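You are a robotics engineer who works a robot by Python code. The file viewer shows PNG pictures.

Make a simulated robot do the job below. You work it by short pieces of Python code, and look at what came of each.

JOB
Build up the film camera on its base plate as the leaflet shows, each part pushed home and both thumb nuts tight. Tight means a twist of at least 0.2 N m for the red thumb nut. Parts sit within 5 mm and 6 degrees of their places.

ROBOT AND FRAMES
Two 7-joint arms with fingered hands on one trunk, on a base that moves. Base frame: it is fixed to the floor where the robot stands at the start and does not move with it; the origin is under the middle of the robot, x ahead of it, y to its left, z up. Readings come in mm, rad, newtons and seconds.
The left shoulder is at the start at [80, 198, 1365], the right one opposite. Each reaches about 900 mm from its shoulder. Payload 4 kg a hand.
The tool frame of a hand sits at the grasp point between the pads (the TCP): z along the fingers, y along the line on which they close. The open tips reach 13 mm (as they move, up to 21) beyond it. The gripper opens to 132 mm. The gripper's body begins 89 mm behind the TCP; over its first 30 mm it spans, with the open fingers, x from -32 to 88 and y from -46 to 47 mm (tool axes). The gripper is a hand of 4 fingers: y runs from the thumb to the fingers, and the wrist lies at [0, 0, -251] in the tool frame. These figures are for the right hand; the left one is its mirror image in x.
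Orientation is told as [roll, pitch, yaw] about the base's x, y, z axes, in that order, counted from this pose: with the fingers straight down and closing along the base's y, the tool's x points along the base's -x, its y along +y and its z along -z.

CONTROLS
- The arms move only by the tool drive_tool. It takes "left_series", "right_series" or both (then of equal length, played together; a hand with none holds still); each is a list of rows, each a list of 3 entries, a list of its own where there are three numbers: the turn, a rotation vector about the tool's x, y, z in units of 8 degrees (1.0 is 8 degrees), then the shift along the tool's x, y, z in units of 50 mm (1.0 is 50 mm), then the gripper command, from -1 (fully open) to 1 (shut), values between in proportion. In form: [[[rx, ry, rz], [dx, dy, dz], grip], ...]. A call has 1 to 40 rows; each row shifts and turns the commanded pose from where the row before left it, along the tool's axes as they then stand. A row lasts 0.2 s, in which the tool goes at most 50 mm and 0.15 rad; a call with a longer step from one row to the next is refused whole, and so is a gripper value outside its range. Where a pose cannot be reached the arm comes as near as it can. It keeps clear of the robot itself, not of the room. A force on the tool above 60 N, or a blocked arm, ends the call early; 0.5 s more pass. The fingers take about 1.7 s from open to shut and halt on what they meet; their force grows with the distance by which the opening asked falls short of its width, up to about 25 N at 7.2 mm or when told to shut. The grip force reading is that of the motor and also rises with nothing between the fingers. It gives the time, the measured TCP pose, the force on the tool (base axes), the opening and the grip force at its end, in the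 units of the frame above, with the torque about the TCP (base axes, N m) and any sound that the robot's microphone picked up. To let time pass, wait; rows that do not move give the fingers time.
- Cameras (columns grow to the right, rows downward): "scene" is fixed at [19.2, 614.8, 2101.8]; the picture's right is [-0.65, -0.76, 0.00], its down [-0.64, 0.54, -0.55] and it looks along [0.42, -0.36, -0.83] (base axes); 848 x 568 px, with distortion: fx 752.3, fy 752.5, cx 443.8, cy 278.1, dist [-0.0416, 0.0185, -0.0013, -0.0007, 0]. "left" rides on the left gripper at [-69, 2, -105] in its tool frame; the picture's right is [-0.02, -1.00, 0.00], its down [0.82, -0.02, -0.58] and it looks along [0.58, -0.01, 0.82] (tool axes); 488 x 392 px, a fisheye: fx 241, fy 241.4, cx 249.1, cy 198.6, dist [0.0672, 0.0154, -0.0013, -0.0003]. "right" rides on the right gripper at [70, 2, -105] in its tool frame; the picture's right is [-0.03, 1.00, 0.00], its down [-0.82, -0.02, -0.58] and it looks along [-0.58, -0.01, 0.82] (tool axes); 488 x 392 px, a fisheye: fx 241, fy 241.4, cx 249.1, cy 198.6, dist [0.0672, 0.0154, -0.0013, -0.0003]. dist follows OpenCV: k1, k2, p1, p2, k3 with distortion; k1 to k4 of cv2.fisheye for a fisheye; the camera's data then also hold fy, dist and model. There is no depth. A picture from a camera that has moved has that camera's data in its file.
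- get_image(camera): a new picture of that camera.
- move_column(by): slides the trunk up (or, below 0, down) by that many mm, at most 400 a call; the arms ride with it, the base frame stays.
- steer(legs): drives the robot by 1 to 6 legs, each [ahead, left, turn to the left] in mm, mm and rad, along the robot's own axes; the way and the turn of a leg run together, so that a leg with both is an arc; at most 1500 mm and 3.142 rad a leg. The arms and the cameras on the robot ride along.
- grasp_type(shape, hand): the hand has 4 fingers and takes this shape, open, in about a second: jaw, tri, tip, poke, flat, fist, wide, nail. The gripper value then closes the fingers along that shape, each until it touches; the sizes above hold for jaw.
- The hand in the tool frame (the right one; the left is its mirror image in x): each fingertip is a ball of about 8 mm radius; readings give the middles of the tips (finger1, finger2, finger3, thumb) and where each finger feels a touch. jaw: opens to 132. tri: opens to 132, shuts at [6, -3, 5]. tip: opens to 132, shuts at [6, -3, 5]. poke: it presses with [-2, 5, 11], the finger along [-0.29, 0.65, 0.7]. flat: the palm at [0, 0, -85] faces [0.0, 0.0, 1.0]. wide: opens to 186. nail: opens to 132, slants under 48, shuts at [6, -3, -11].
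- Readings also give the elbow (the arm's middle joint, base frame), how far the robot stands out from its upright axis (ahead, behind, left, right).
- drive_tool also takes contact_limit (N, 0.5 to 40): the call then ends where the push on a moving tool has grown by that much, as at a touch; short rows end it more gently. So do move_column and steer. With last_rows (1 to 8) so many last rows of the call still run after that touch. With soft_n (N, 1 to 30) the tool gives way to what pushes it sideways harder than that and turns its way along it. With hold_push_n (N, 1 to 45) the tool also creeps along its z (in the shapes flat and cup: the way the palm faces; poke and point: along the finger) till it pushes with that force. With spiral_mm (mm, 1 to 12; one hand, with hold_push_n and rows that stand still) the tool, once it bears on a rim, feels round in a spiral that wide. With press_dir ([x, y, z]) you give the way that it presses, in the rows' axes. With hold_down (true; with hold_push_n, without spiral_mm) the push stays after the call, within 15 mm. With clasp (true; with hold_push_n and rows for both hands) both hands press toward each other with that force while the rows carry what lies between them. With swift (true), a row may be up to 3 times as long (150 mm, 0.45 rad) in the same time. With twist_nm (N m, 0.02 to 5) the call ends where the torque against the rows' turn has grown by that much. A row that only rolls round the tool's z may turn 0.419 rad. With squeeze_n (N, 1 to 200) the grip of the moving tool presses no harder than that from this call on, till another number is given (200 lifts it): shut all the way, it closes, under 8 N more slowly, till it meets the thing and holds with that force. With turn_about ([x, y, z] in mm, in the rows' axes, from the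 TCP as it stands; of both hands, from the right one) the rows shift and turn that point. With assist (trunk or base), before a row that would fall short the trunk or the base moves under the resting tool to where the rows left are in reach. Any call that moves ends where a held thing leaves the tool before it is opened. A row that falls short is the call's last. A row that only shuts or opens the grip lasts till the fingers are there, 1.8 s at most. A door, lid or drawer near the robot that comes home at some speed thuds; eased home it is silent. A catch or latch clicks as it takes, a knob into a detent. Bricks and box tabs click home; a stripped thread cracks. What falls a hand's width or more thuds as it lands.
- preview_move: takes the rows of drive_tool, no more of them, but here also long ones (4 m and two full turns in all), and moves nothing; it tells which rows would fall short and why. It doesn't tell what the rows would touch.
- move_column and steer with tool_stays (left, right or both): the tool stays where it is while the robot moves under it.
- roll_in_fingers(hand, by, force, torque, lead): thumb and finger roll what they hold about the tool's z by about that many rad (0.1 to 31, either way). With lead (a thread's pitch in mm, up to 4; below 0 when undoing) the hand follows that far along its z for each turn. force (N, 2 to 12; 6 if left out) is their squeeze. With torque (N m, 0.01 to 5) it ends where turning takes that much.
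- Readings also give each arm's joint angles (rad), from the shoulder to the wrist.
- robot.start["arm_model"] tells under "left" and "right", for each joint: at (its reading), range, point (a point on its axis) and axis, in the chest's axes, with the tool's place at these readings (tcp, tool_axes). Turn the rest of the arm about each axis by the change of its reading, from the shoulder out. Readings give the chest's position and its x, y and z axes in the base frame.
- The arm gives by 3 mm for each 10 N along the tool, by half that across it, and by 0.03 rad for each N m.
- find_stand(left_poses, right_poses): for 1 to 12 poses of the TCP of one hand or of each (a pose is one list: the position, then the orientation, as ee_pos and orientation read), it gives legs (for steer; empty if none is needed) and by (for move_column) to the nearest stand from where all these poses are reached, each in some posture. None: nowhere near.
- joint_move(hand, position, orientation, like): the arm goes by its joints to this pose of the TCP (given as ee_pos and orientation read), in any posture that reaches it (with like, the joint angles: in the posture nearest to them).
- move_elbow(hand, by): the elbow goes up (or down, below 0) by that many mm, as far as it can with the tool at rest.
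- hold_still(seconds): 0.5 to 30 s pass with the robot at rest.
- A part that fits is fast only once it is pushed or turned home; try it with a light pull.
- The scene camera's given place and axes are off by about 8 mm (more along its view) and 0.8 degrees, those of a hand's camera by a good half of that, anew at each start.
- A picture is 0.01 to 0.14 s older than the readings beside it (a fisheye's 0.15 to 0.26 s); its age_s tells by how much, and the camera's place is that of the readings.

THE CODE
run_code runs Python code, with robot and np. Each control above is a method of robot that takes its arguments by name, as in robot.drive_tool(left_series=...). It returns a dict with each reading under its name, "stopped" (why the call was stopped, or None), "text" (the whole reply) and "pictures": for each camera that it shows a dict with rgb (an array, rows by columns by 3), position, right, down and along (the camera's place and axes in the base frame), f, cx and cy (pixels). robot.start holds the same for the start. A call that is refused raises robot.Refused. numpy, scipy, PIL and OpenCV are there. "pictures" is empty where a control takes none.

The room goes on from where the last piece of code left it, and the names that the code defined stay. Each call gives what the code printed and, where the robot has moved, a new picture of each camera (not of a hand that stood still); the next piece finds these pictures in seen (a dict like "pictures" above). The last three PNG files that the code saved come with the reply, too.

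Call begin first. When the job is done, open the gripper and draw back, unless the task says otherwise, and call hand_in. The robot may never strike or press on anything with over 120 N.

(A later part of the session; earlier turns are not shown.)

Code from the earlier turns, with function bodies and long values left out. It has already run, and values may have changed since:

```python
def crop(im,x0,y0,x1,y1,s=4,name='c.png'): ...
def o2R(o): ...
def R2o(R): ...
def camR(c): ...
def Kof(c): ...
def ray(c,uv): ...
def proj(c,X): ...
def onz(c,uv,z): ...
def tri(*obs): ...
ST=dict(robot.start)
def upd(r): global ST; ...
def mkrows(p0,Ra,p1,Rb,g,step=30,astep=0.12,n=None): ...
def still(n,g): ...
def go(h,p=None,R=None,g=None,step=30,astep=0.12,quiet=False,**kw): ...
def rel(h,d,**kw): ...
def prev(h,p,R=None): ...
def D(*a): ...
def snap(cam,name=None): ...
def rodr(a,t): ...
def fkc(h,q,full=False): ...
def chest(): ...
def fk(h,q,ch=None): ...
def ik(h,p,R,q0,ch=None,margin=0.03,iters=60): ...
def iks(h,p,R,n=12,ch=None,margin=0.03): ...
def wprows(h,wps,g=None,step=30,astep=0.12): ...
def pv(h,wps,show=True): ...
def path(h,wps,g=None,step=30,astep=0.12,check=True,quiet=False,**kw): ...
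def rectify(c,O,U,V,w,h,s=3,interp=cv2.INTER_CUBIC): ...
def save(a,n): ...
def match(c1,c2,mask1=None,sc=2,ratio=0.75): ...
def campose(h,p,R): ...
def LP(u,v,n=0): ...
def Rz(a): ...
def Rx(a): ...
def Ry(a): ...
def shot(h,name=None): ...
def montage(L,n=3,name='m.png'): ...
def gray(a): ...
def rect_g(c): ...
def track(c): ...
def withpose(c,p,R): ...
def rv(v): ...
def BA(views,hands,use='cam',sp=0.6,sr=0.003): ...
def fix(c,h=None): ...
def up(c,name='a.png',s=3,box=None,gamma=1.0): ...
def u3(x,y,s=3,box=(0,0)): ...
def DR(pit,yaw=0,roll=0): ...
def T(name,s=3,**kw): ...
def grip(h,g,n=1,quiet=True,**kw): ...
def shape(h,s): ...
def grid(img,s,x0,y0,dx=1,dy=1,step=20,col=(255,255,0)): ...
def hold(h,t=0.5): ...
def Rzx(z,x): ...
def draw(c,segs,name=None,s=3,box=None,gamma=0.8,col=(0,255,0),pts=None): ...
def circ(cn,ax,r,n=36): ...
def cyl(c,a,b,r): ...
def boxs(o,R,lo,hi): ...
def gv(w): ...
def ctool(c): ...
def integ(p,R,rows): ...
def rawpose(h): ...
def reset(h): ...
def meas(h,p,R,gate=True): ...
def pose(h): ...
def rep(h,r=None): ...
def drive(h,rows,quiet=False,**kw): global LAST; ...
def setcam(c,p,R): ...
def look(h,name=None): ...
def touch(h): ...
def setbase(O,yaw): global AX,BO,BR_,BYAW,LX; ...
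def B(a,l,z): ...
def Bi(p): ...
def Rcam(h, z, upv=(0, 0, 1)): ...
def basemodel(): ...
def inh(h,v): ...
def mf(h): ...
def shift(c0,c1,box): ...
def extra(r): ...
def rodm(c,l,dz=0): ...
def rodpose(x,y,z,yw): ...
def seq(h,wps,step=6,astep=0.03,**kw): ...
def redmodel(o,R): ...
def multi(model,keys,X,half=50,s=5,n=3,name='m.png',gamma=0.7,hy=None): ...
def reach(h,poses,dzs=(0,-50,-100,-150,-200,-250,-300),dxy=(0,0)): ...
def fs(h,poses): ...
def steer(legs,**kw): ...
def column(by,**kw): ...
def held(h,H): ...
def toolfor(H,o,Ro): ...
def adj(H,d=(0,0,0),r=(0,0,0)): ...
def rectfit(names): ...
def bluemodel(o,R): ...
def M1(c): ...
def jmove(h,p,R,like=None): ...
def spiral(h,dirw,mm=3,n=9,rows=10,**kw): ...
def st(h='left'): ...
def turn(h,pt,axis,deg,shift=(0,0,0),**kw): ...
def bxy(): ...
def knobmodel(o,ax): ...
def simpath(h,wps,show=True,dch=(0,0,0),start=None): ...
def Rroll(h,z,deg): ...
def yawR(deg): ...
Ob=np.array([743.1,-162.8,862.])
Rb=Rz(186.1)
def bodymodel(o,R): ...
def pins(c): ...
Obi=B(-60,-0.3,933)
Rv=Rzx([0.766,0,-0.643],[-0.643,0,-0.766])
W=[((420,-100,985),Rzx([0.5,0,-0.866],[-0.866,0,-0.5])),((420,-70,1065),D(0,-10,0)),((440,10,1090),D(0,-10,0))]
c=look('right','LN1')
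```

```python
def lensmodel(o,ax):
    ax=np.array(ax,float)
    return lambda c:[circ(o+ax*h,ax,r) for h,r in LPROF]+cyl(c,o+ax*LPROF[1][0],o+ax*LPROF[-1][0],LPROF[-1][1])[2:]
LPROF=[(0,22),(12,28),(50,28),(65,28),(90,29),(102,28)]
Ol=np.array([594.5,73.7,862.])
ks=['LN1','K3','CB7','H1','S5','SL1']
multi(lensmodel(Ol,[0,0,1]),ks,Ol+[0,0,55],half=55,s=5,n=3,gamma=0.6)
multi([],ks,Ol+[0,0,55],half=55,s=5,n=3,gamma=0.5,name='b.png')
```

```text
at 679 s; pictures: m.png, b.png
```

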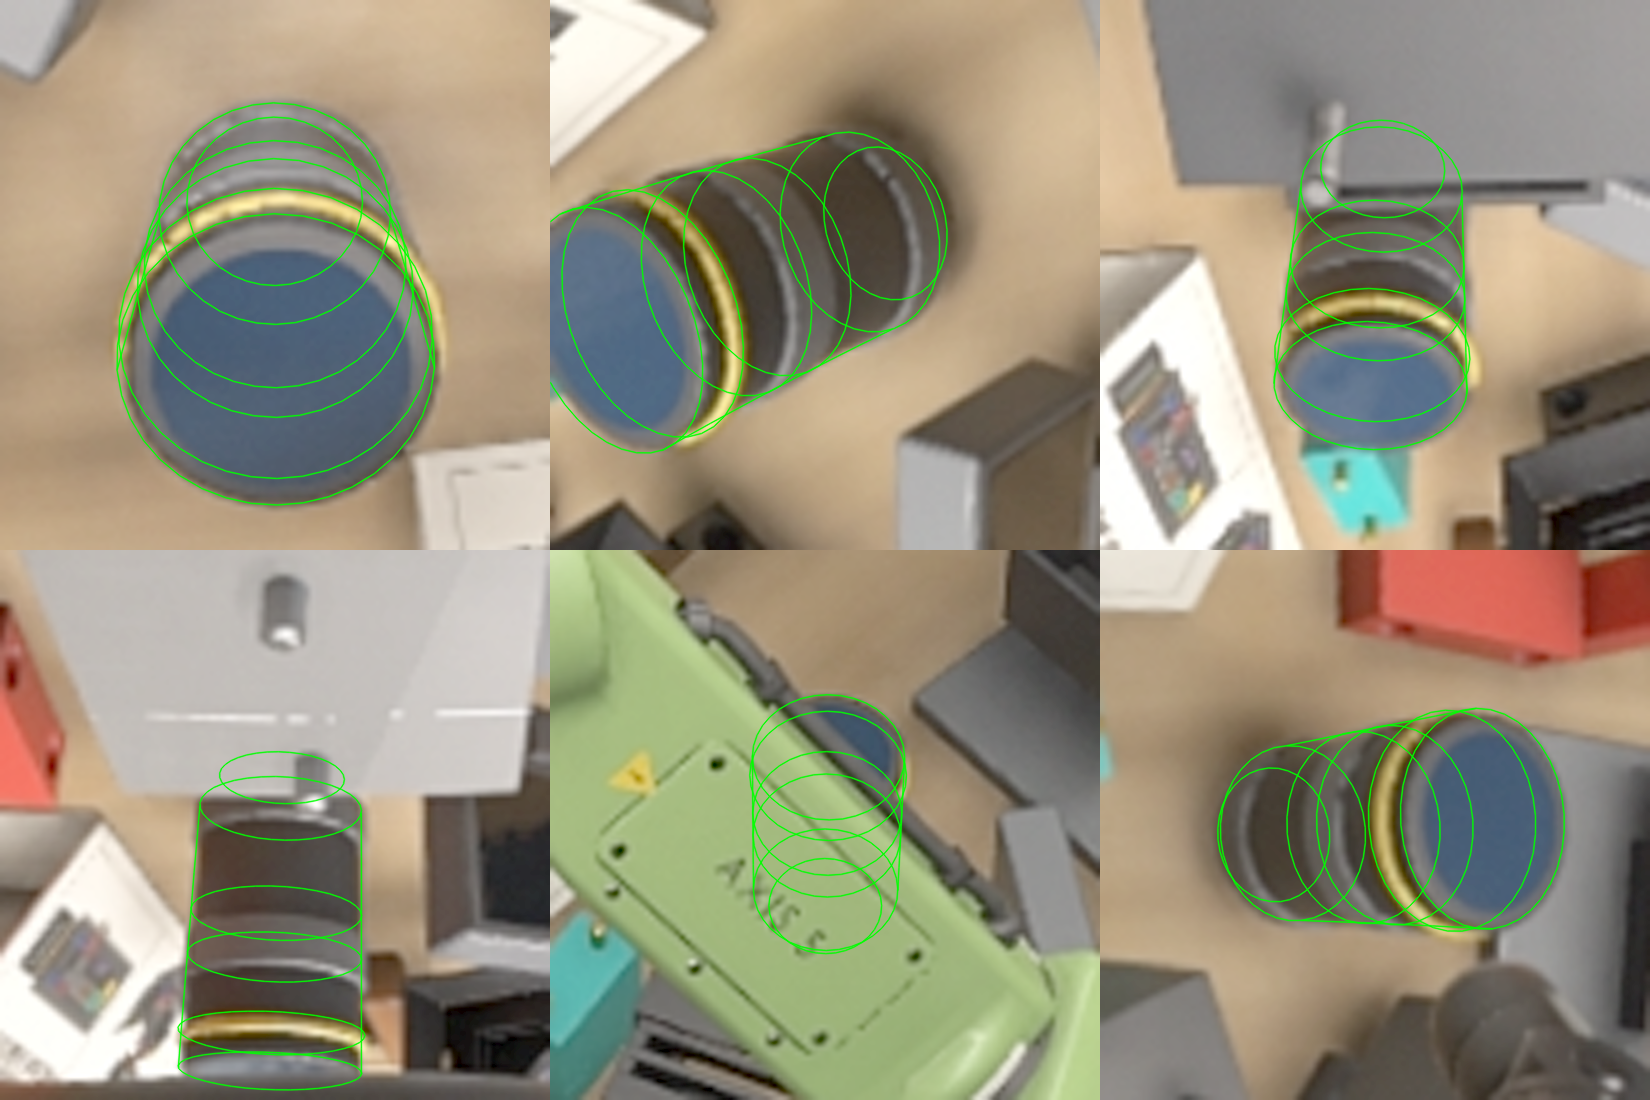

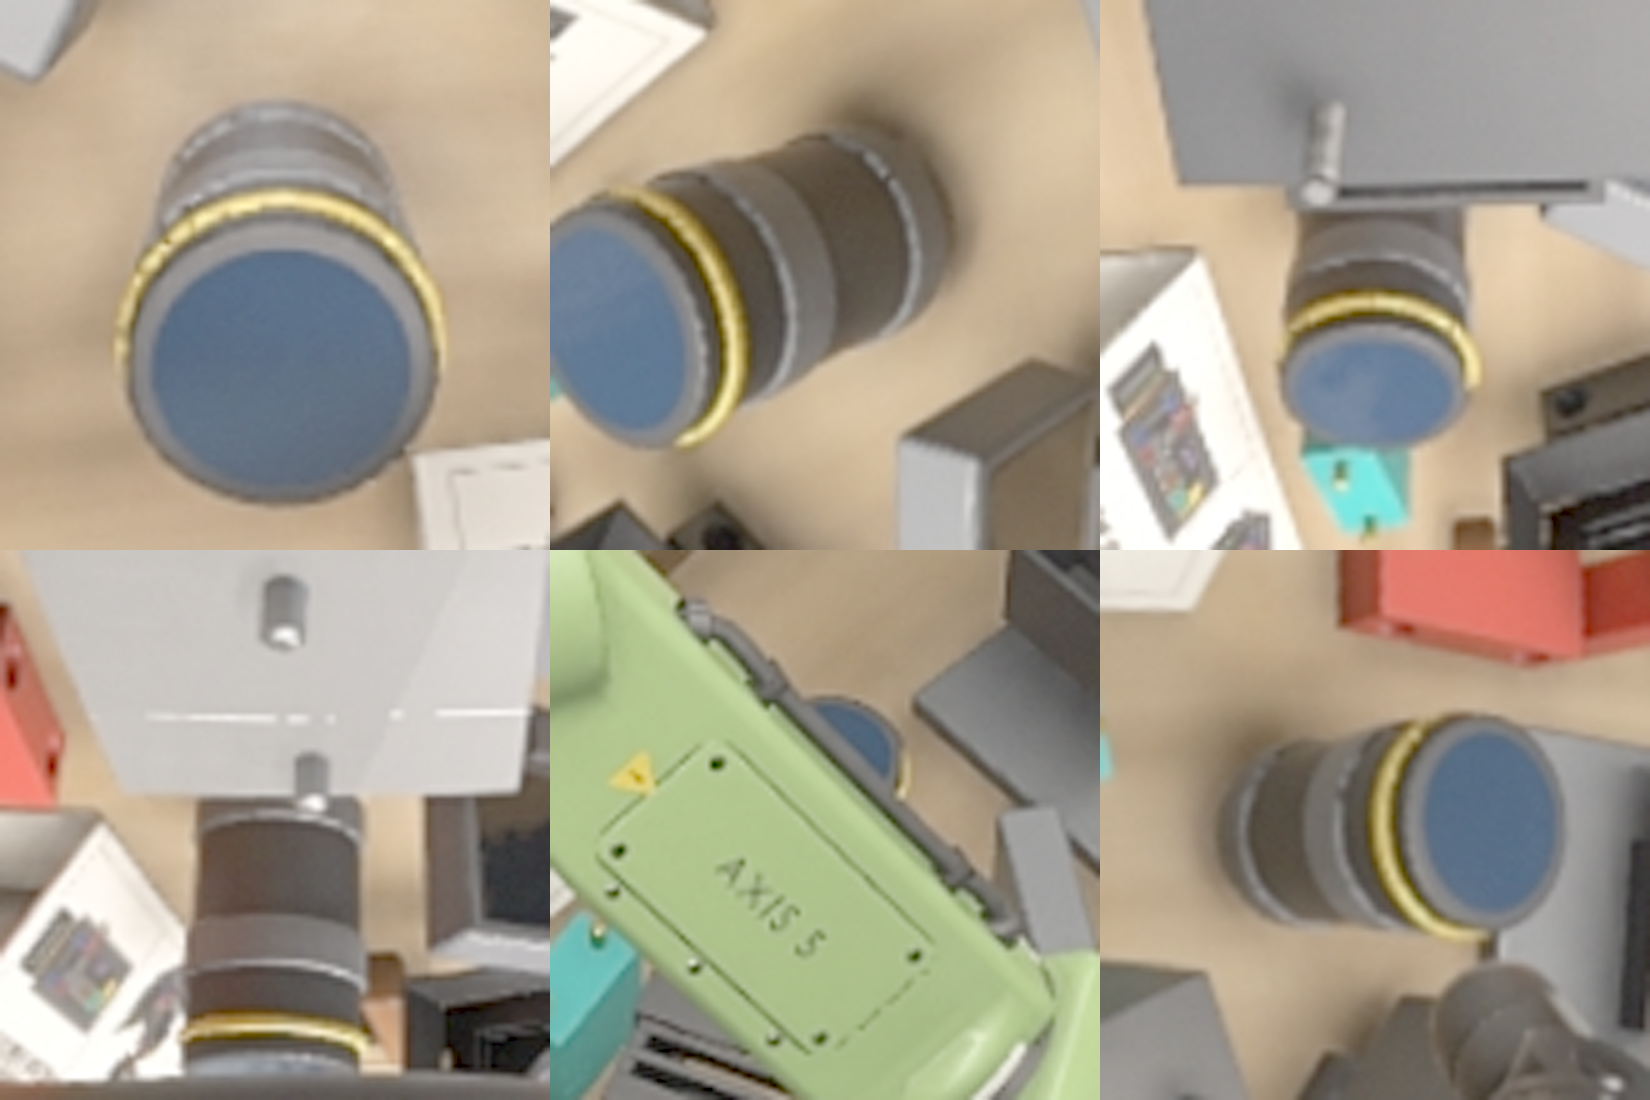

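```python
multi(bodymodel(Ob,Rb)[:17],['K2','K5','S4'],Ob+Rb@[70,0,75],half=35,s=8,n=3,gamma=0.6)
Ol=np.array([594.3,74.5,862.])
def Rtilt(h,deg,yaw=1.05):  # fingers from down toward the rear (+y), camera on top
    z=-AX*np.sin(np.radians(deg))+np.array([0,0,-1])*np.cos(np.radians(deg));return Rcam(h,z,-AX*np.cos(np.radians(deg))+np.array([0,0,1])*np.sin(np.radians(deg)))
for dch in [(-20,-282,0),(-20,-340,-50)]:
    W=[((590,-330,1080),D(0,0,-89)),(B(170,0,1050),Rtilt('right',45)),(B(150,0,1001),Rtilt('right',90)),(B(55,0,1001),Rtilt('right',90))]
    print(dch);simpath('right',W,dch=dch)
```

```text
(-20, -282, 0)
q [-0.32  0.13  1.58  0.1   0.84 -2.29  1.13] err 0.0 min6 2.29 j3rel [  98. -192. -166.] j4 [ 300. -423. 1291.] wrist [ 590. -330. 1331.]
q [ 0.11 -0.11  1.54  0.21  1.52 -2.12  0.68] err 0.0 min6 2.12 j3rel [  58. -196. -167.] j4 [ 277. -497. 1243.] wrist [ 582. -533. 1228.]
q [ 0.22  0.37  0.64  0.06  2.25 -2.24  0.28] err 0.0 min6 2.10 j3rel [ 135. -212. -157.] j4 [ 340. -530. 1181.] wrist [ 583. -587. 1001.]
q [ 0.02  0.24  0.73  0.13  2.2  -1.97  0.18] err 0.0 min6 1.97 j3rel [ 117. -200. -163.] j4 [ 325. -485. 1170.] wrist [ 581. -492. 1001.]
(-20, -340, -50)
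q [-0.43  0.34  1.5   0.06  0.94 -2.44  1.34] err 0.0 min6 2.37 j3rel [ 127. -176. -158.] j4 [ 315. -452. 1268.] wrist [ 590. -330. 1331.]
q [-0.02 -0.12  1.59  0.3   1.54 -2.13  0.88] err 0.0 min6 2.13 j3rel [  56. -199. -166.] j4 [ 276. -536. 1201.] wrist [ 582. -533. 1228.]
q [ 0.1   0.11  0.99  0.13  2.24 -2.08  0.36] err 0.0 min6 2.03 j3rel [  95. -201. -167.] j4 [ 309. -557. 1137.] wrist [ 583. -587. 1001.]
q [-0.11  0.09  0.98  0.17  2.16 -1.8   0.24] err 0.0 min6 1.80 j3rel [  92. -197. -167.] j4 [ 305. -519. 1132.] wrist [ 581. -492. 1001.]
at 679 s; pictures: m.png
```

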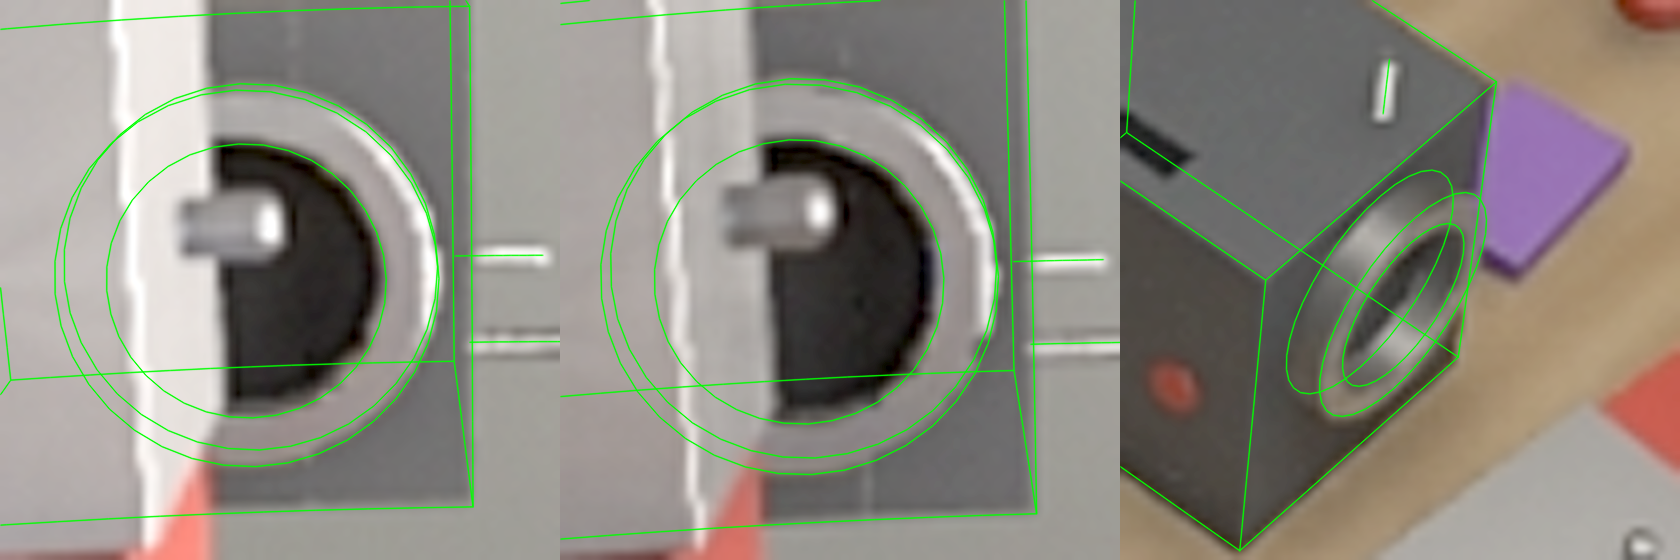

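```python
Rg=D(0,0,0)
go('right',Ol+[0,0,135],Rg,g=gv(85))
go('right',Ol+[0,0,67],Rg,step=12,contact_limit=5)
c=look('right','LN2')
draw(c,lensmodel(Ol,[0,0,1])(c),'a.png',3,gamma=0.6)
```

```text
right t 679.8 p [593.9  74.3 997.1] z [-0.001, 0.001, -1.0] x [-1.0, -0.0, 0.001] F [-0.3 -0.2  0.2] T [ 0.04 -0.01 -0.02] open 94.3 gf 9.7 stop None
right t 683.1 p [594.3  74.4 928.8] z [-0.0, 0.0, -1.0] x [-1.0, -0.0, 0.0] F [-0.3 -0.5 -0.2] T [ 0.   -0.02  0.  ] open 84.1 gf 0.1 stop None
at 684 s; pictures: scene, right, a.png
```

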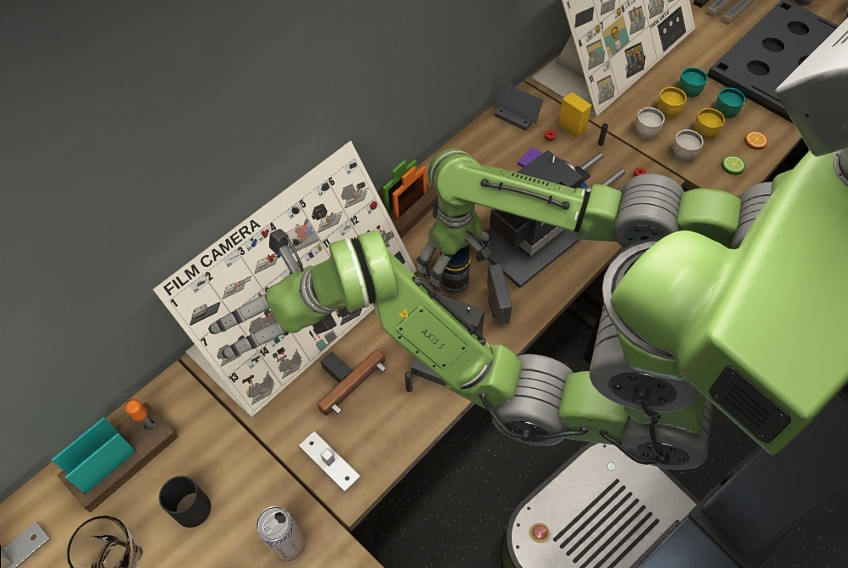

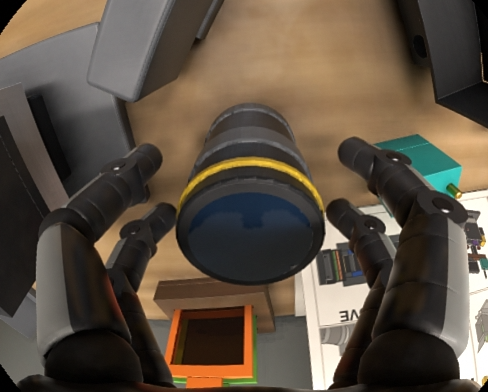

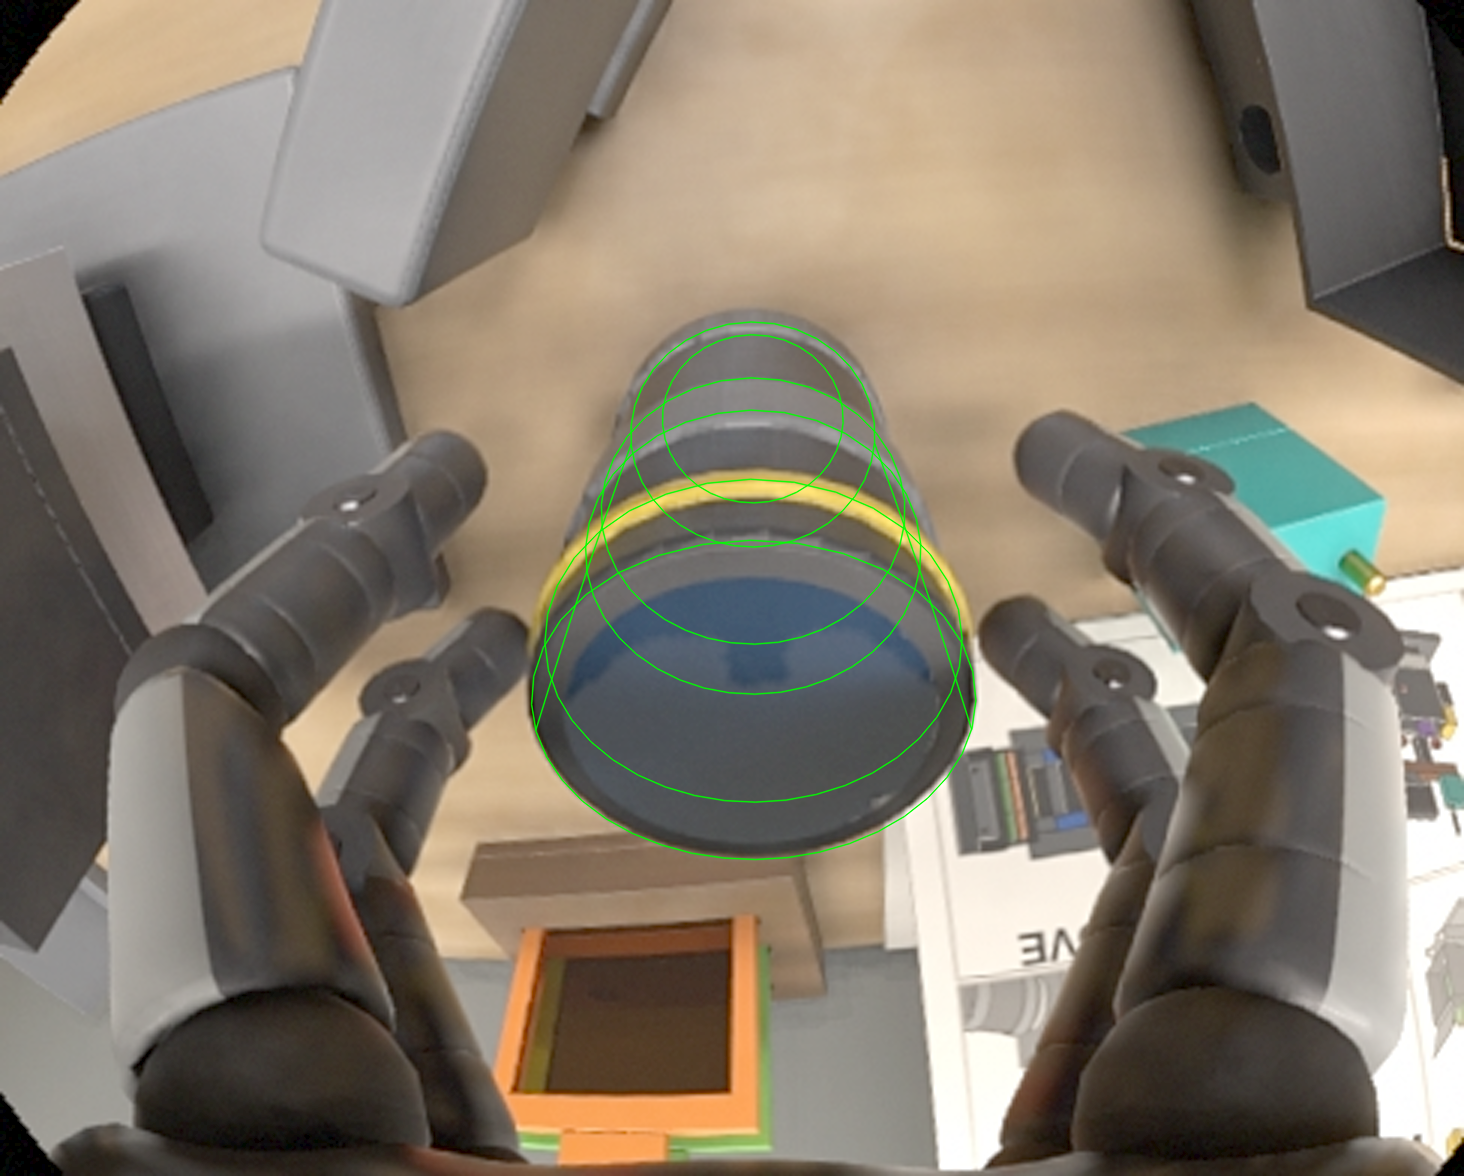

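```python
LPROF=[(0,22),(12,28),(14,30),(52,30),(68,30),(90,30),(101.5,28)]
grip('right',1,squeeze_n=6,quiet=False)
grip('right',1,2,squeeze_n=200,quiet=False);grip('right',1,3,quiet=False)
print(ST['right_fingertips'],touch('right'));mf('right')
p,R=pose('right');HL=(R.T@(Ol-p),R.T@np.eye(3));print(HL[0])
rel('right',[0,0,15],step=5);mf('right')
c=look('right','LN3')
o,Ro=held('right',HL);draw(c,lensmodel(o,Ro[:,2])(c),'a.png',3,gamma=0.6)
```

```text
right t 686.0 p [594.5  74.  928.8] z [0.0, 0.001, -1.0] x [-1.0, -0.0, -0.0] F [ 0.3  0.5 -0.2] T [ 0.   -0.03  0.06] open 41.2 gf 6.1 stop None
right t 687.0 p [594.5  74.  928.6] z [0.0, 0.001, -1.0] x [-1.0, 0.0, -0.0] F [ 0.6  0.  -0.6] T [0.04 0.03 0.  ] open 40.3 gf 20.2 stop None
right t 688.1 p [594.5  74.  928.4] z [0.001, 0.001, -1.0] x [-1.0, 0.0, -0.001] F [ 0.2  0.6 -0.7] T [-0.02  0.    0.  ] open 40.0 gf 25.0 stop None
[[17.9, 28.1, 5.0], [-18.0, 25.1, 4.7], [-18.0, -25.5, 4.4], [18.6, -27.7, 5.2]] {'right_touch': [[15.3, 23.7, 4.5], [-16.5, 22.1, 5.3], [-14.4, -22.0, 4.9], [16.7, -24.7, 5.3]]}
meanF [ 0.2  -0.05  0.32] T [-0.01  0.05  0.  ] B [-258.9   24.   928.4]
[ 0.26  0.41 66.44]
right t 689.7 p [595.1  74.5 943.7] z [0.002, 0.002, -1.0] x [-1.0, 0.001, -0.002] F [ 0.2  0.4 -3.3] T [-0.01 -0.03  0.05] open 39.9 gf 25.3 stop None
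meanF [ 0.21 -0.12 -3.32] T [-0.01  0.04  0.02] B [-259.4   24.6  943.7]
at 691 s; pictures: scene, right, a.png
```

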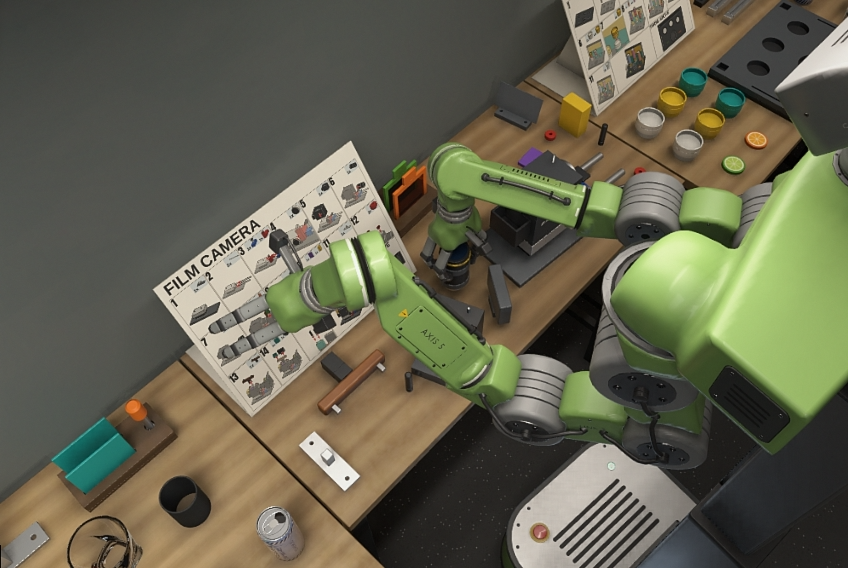

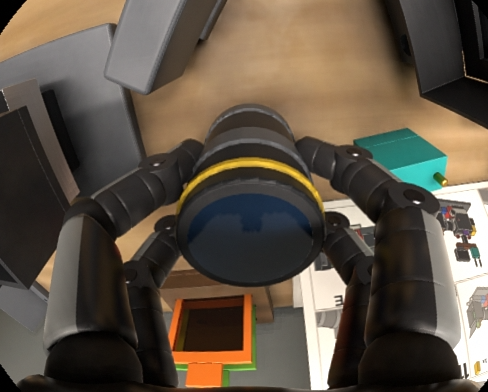

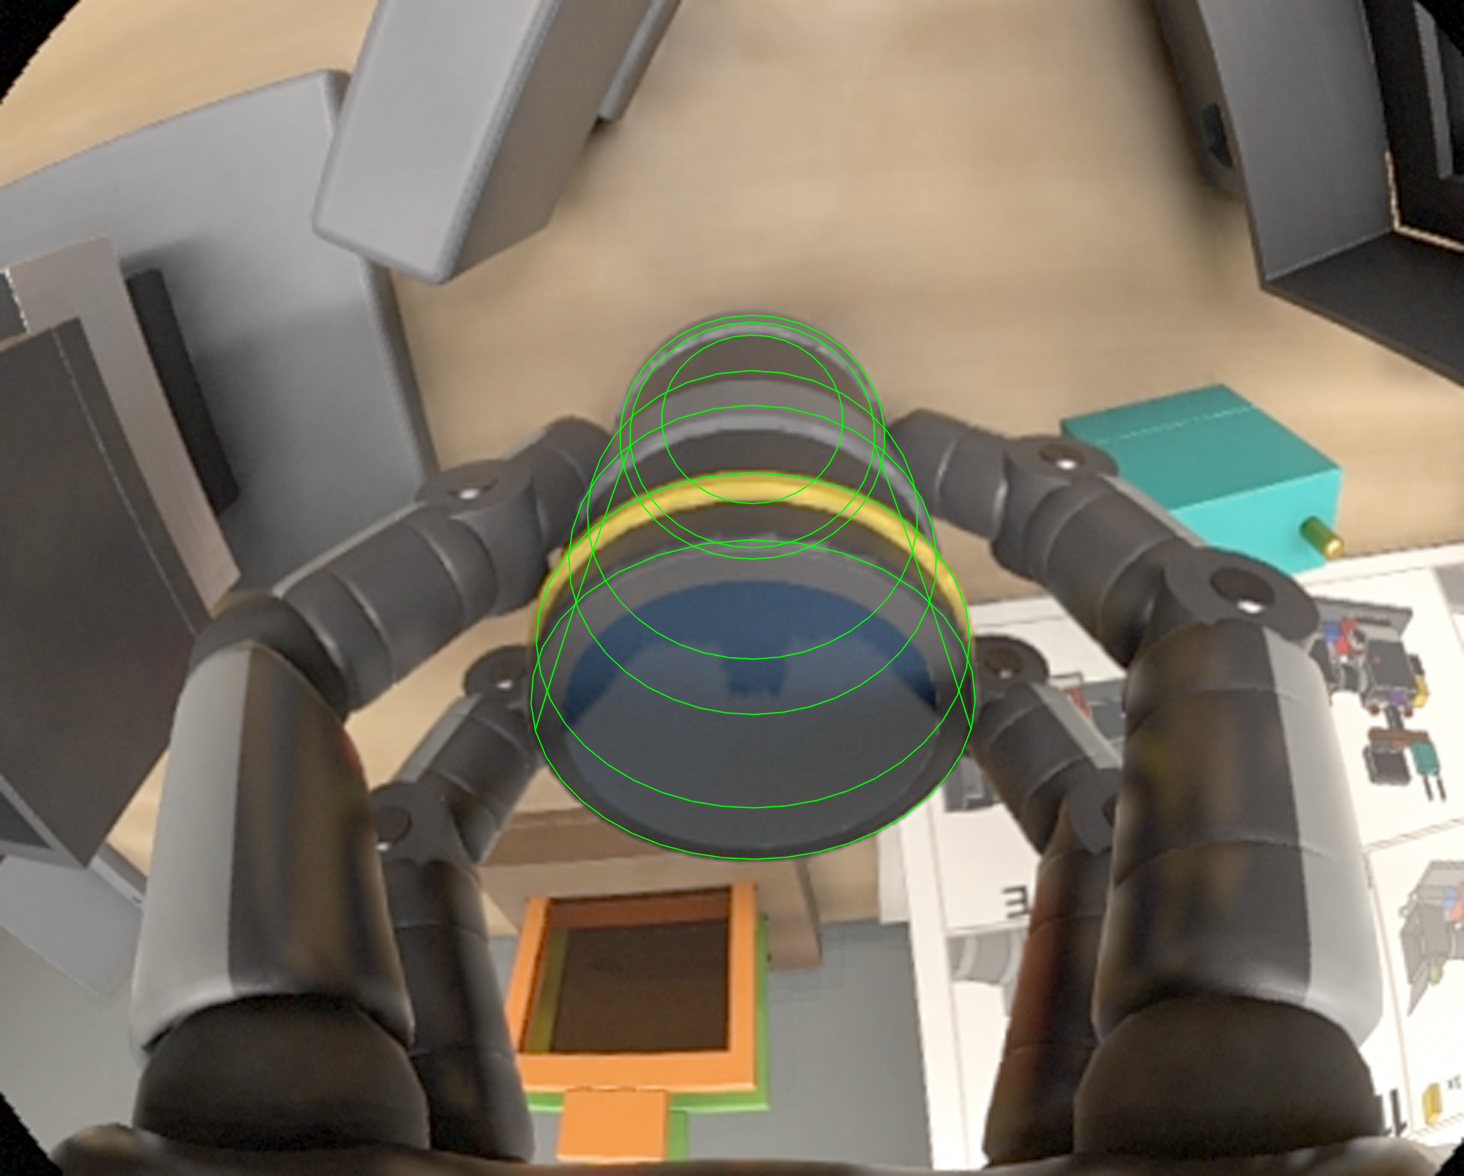

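```python
W=[((595,74,1080),D(0,0,0)),((650,40,1085),D(0,0,0)),((715,-10,1085),D(0,0,-30))]
simpath('right',W);path('right',W,step=25)
steer([[0,-330,0]])
print(ST['chest position'])
```

```text
q [-0.55  0.33  1.23  0.32  0.91 -2.4  -0.12] err 0.0 min6 2.12 j3rel [ 124. -170. -158.] j4 [ 337.  -82. 1274.] wrist [ 595.   74. 1331.]
q [-0.45  0.54  1.02  0.3   0.87 -2.35 -0.26] err 0.0 min6 2.35 j3rel [ 155. -162. -144.] j4 [ 376.  -89. 1287.] wrist [ 650.   40. 1336.]
q [-0.33  0.83  0.72  0.19  0.76 -2.17  0.03] err 0.0 min6 2.17 j3rel [ 195. -160. -113.] j4 [ 424. -106. 1319.] wrist [ 715.  -10. 1336.]
right t 694.0 p [ 715.5  -10.3 1084.4] z [-0.002, -0.001, -1.0] x [-0.866, 0.499, 0.001] F [-0.4 -0.3 -2.7] T [-0.01  0.01  0.01] open 39.9 gf 24.8 stop None
base [65.7, -329.6, -0.007] chest [67.7, -328.2, 1390.7] stop None
left t 696.8 p [ 561.1  119.1 1206.1] z [0.559, 0.307, -0.77] x [-0.824, 0.104, -0.557] F [-0.1 -0.2 -0.3] T [-0.03  0.02  0.01] open 130.6 gf 0.1 stop None
right t 696.8 p [ 712.3 -339.2 1085. ] z [-0.0, 0.004, -1.0] x [-0.866, 0.499, 0.002] F [-0.6 -0.1 -3.3] T [-0.01 -0.03 -0.03] open 39.9 gf 24.9 stop None
[67.7, -328.2, 1390.7]
at 697 s; pictures: scene, right, left
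```

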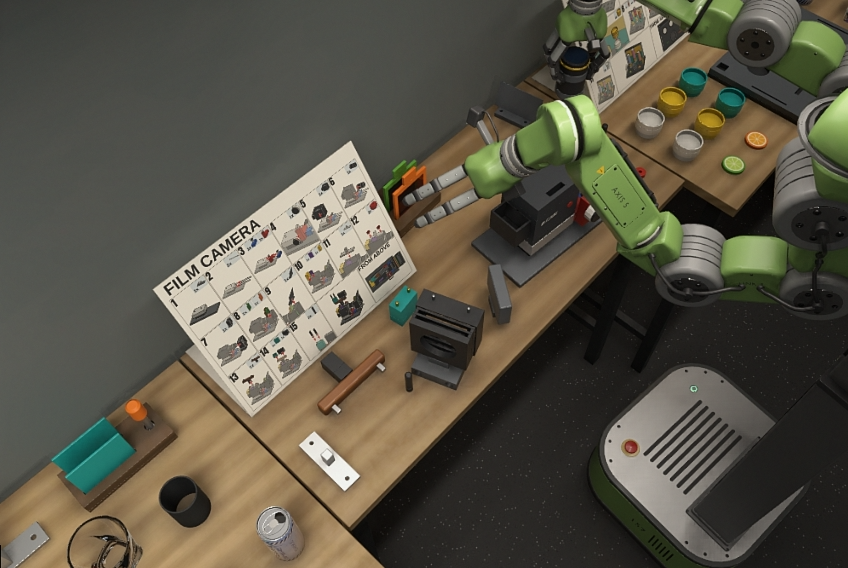

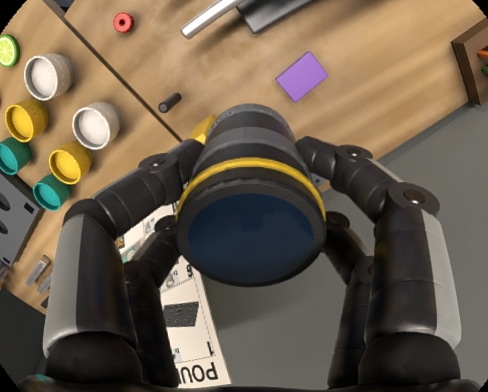

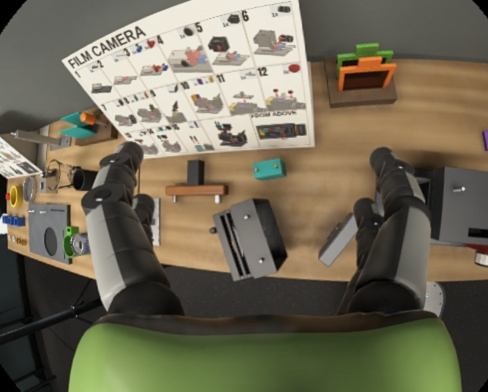

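```python
column(-40)
RL=Rtilt('right',90)
W=[((600,-340,1060),D(0,0,-89)),(B(170,0,1045),Rtilt('right',45)),(B(150,0,1001),RL)]
simpath('right',W);path('right',W,step=22,astep=0.09)
mf('right')
c=look('right','LN4')
Obi=B(-60,-0.3,932.6)
o,Ro=held('right',HL);draw(c,lensmodel(o,Ro[:,2])(c)+bodymodel(Obi,BR_)[:17],'a.png',3,gamma=0.6)
```

```text
chest [65.8, -325.6, 1352.1] stop None
left t 697.9 p [ 560.3  121.7 1165.7] z [0.561, 0.307, -0.769] x [-0.823, 0.103, -0.559] F [ 0.6 -0.9  0.4] T [-0.02 -0.03  0.02] open 130.6 gf 0.1 stop None
right t 697.9 p [ 711.1 -337.8 1044.8] z [0.001, 0.003, -1.0] x [-0.867, 0.498, 0.0] F [ 0.1  0.3 -2.7] T [-0.02 -0.04 -0.01] open 39.9 gf 25.4 stop None
q [-0.39  0.21  1.59  0.06  0.88 -2.36  1.25] err 0.0 min6 2.23 j3rel [ 108. -186. -164.] j4 [ 319. -453. 1260.] wrist [ 600. -340. 1311.]
q [ 0.01 -0.23  1.6   0.42  1.57 -2.19  0.9 ] err 0.0 min6 2.19 j3rel [  39. -198. -163.] j4 [ 276. -527. 1191.] wrist [ 582. -533. 1223.]
q [ 0.13  0.02  1.03  0.2   2.26 -2.13  0.41] err 0.0 min6 2.09 j3rel [  80. -199. -168.] j4 [ 307. -548. 1132.] wrist [ 583. -587. 1001.]
right t 704.4 p [ 578.  -335.  1002.4] z [-0.017, 1.0, -0.0] x [-0.0, 0.0, 1.0] F [ 0.8  0.3 -3.2] T [-0.01  0.   -0.03] open 39.9 gf 25.0 stop None
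meanF [-0.08  0.05 -3.4 ] T [-0.04  0.    0.  ] B [ 149.8   -0.1 1002.4]
at 705 s; pictures: scene, right, left, a.png
```

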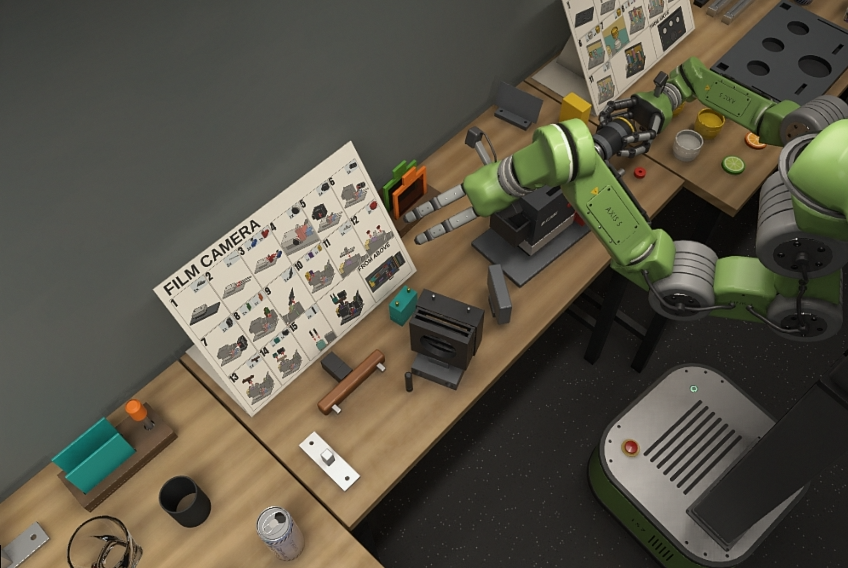

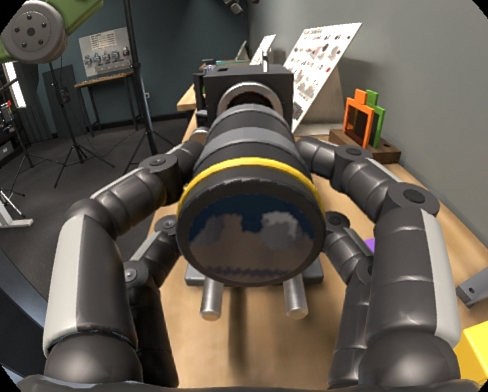

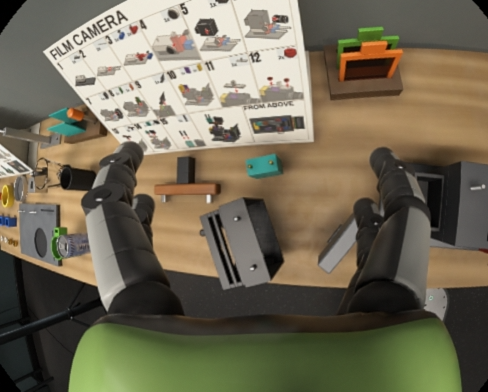

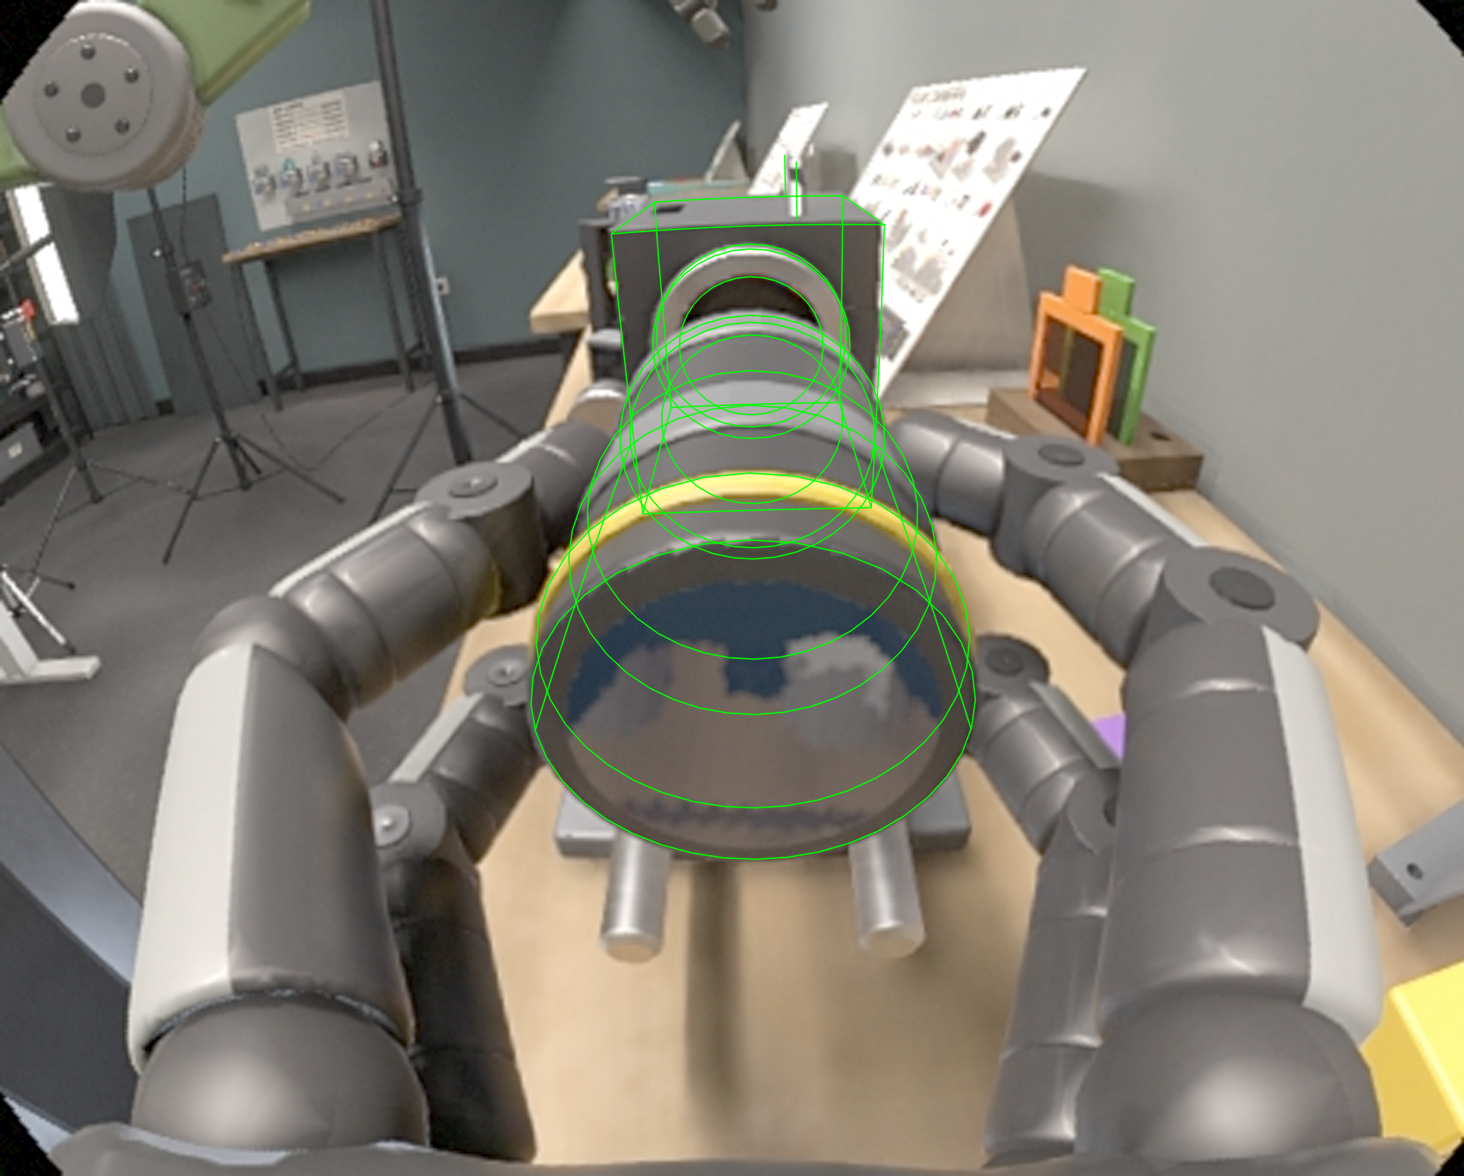

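```python
def lensat(a): return B(a,-0.3,1000.6)-RL@HL[0]
go('right',lensat(45),RL,step=12,contact_limit=5)
go('right',lensat(17),RL,step=8,contact_limit=5)
c=look('right');o,Ro=held('right',HL);print(Bi(o),Ro[:,2])
a1=draw(c,lensmodel(o,Ro[:,2])(c)+bodymodel(Obi,BR_)[:17],None,5,(170,50,330,200),gamma=0.6)
rel('right',-AX*22,step=2,contact_limit=7)
mf('right');c=look('right');o,Ro=held('right',HL);print(Bi(o),Ro[:,2])
a2=draw(c,lensmodel(o,Ro[:,2])(c)+bodymodel(Obi,BR_)[:17],None,5,(170,50,330,200),gamma=0.6)
montage([a1,a2],2,'m.png')
```

```text
right t 707.5 p [ 576.5 -296.8 1000.3] z [-0.018, 1.0, 0.001] x [-0.0, -0.001, 1.0] F [-1.1  0.2 -2.1] T [-0.05 -0.03  0.  ] open 39.9 gf 25.2 stop None
right t 709.2 p [ 576.3 -268.5 1000. ] z [-0.018, 1.0, 0.001] x [-0.0, -0.001, 1.0] F [-0.5  0.  -3.5] T [-0.08  0.    0.  ] open 39.9 gf 25.3 stop None
[  16.72   -0.16 1000.1 ] [ 0.02 -1.   -0.  ]
   >> heard: snap
right t 712.5 p [ 577.3 -254.   997.7] z [-0.018, 1.0, 0.003] x [-0.002, -0.003, 1.0] F [-1.3 -2.2 -7.2] T [-0.03  0.01 -0.01] open 40.5 gf 24.6 stop stopped in row 11 (right hand): the force on the tool changed by as much as was asked; the commanded pose now lies on the row's line, as far along as the tool got
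meanF [-1.68 -3.07 -5.63] T [-0.06  0.    0.04] B [ 68.7   0.7 997.7]
[  2.37   0.53 998.37] [ 0.02 -1.   -0.  ]
at 714 s; pictures: scene, right, m.png
```

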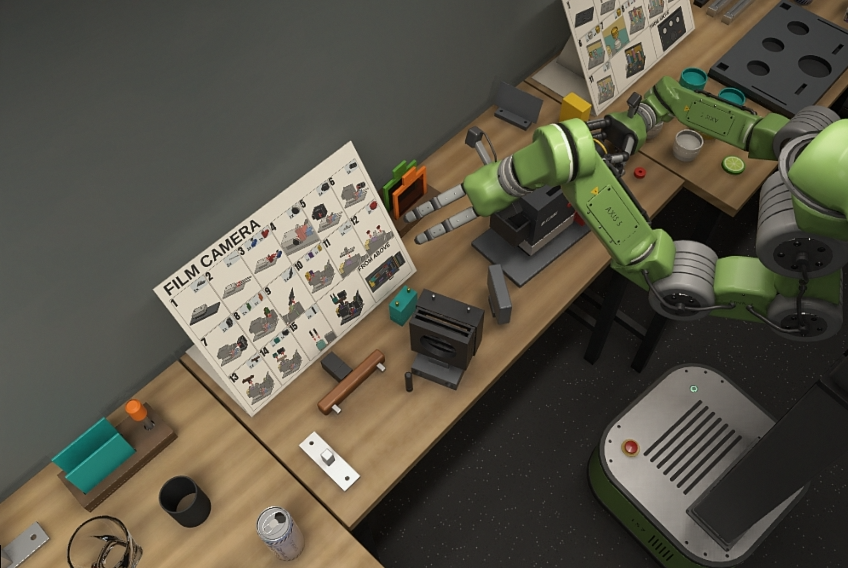

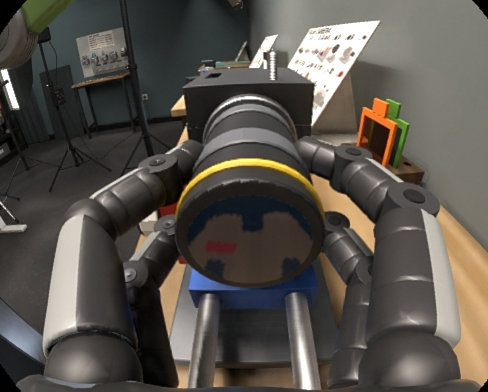

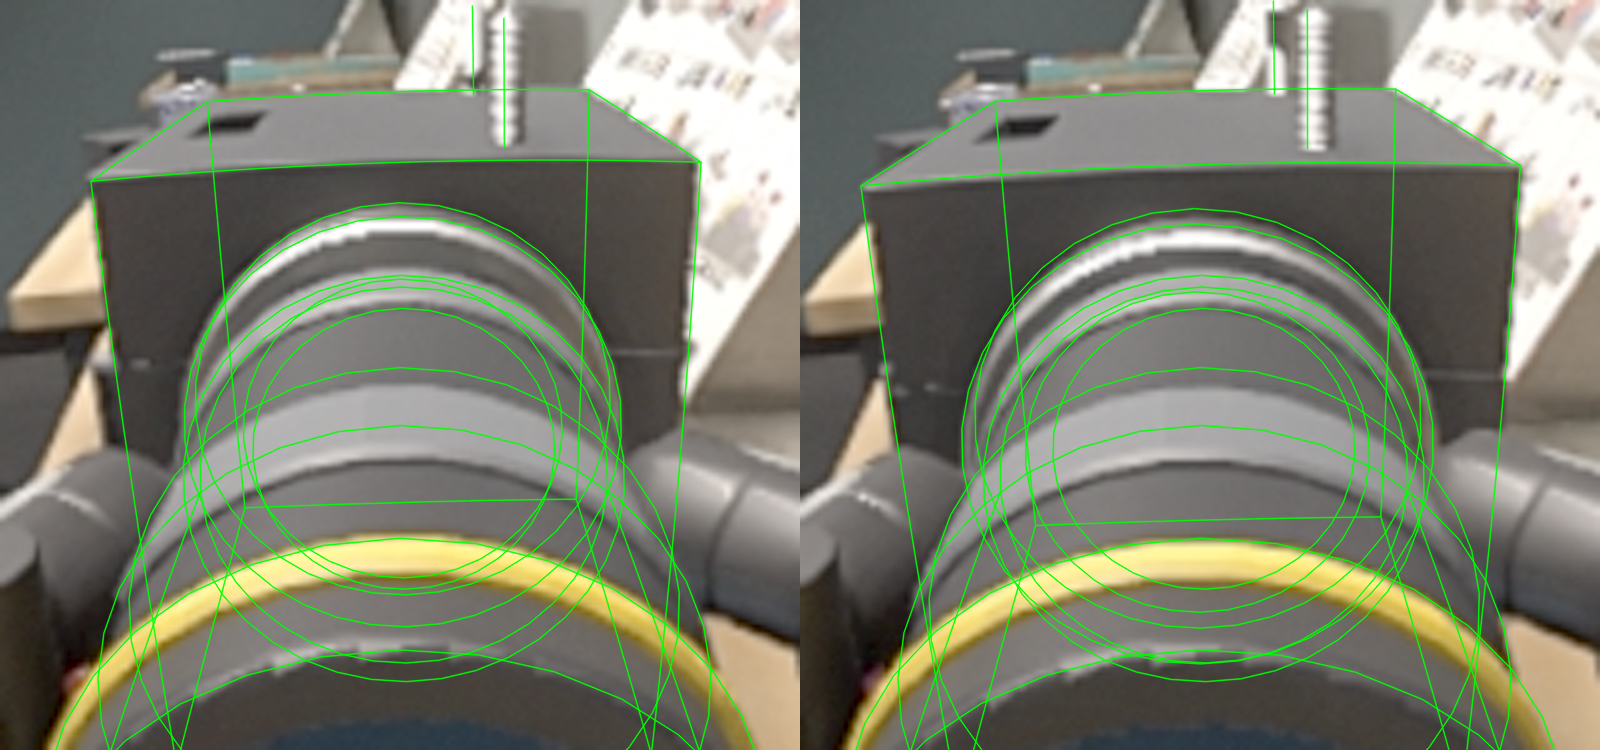

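```python
for d in (-2,-2,-2,3,3,2.5):
    rel('right',AX*d,step=1.5,quiet=True);F=mf('right');print('    ',Bi(held('right',HL)[0]))
```

```text
meanF [-3.22 -6.85 -5.36] T [-0.03 -0.02  0.06] B [ 67.8   0.5 997.8]
     [  1.32   0.91 998.25]
meanF [ -1.49 -10.14  -7.24] T [-0.04 -0.06  0.07] B [ 67.2   0.6 997.7]
     [  0.76   1.17 998.28]
meanF [ -0.62 -13.05  -7.54] T [-0.02 -0.06  0.07] B [ 66.9   0.7 997.7]
     [  0.48   1.06 998.24]
meanF [-1.23 -8.34 -7.52] T [-0.03 -0.02  0.04] B [ 68.9   0.7 997.7]
     [  2.49   1.05 998.17]
meanF [ 0.81 -4.32 -7.95] T [-0.02 -0.07  0.01] B [ 69.5   0.7 997.7]
     [  3.03   0.92 998.12]
meanF [-2.35 -0.4  -6.81] T [-0.07 -0.04  0.05] B [ 69.6   0.7 997.7]
     [  3.15   1.14 998.24]
at 722 s; pictures: scene
```

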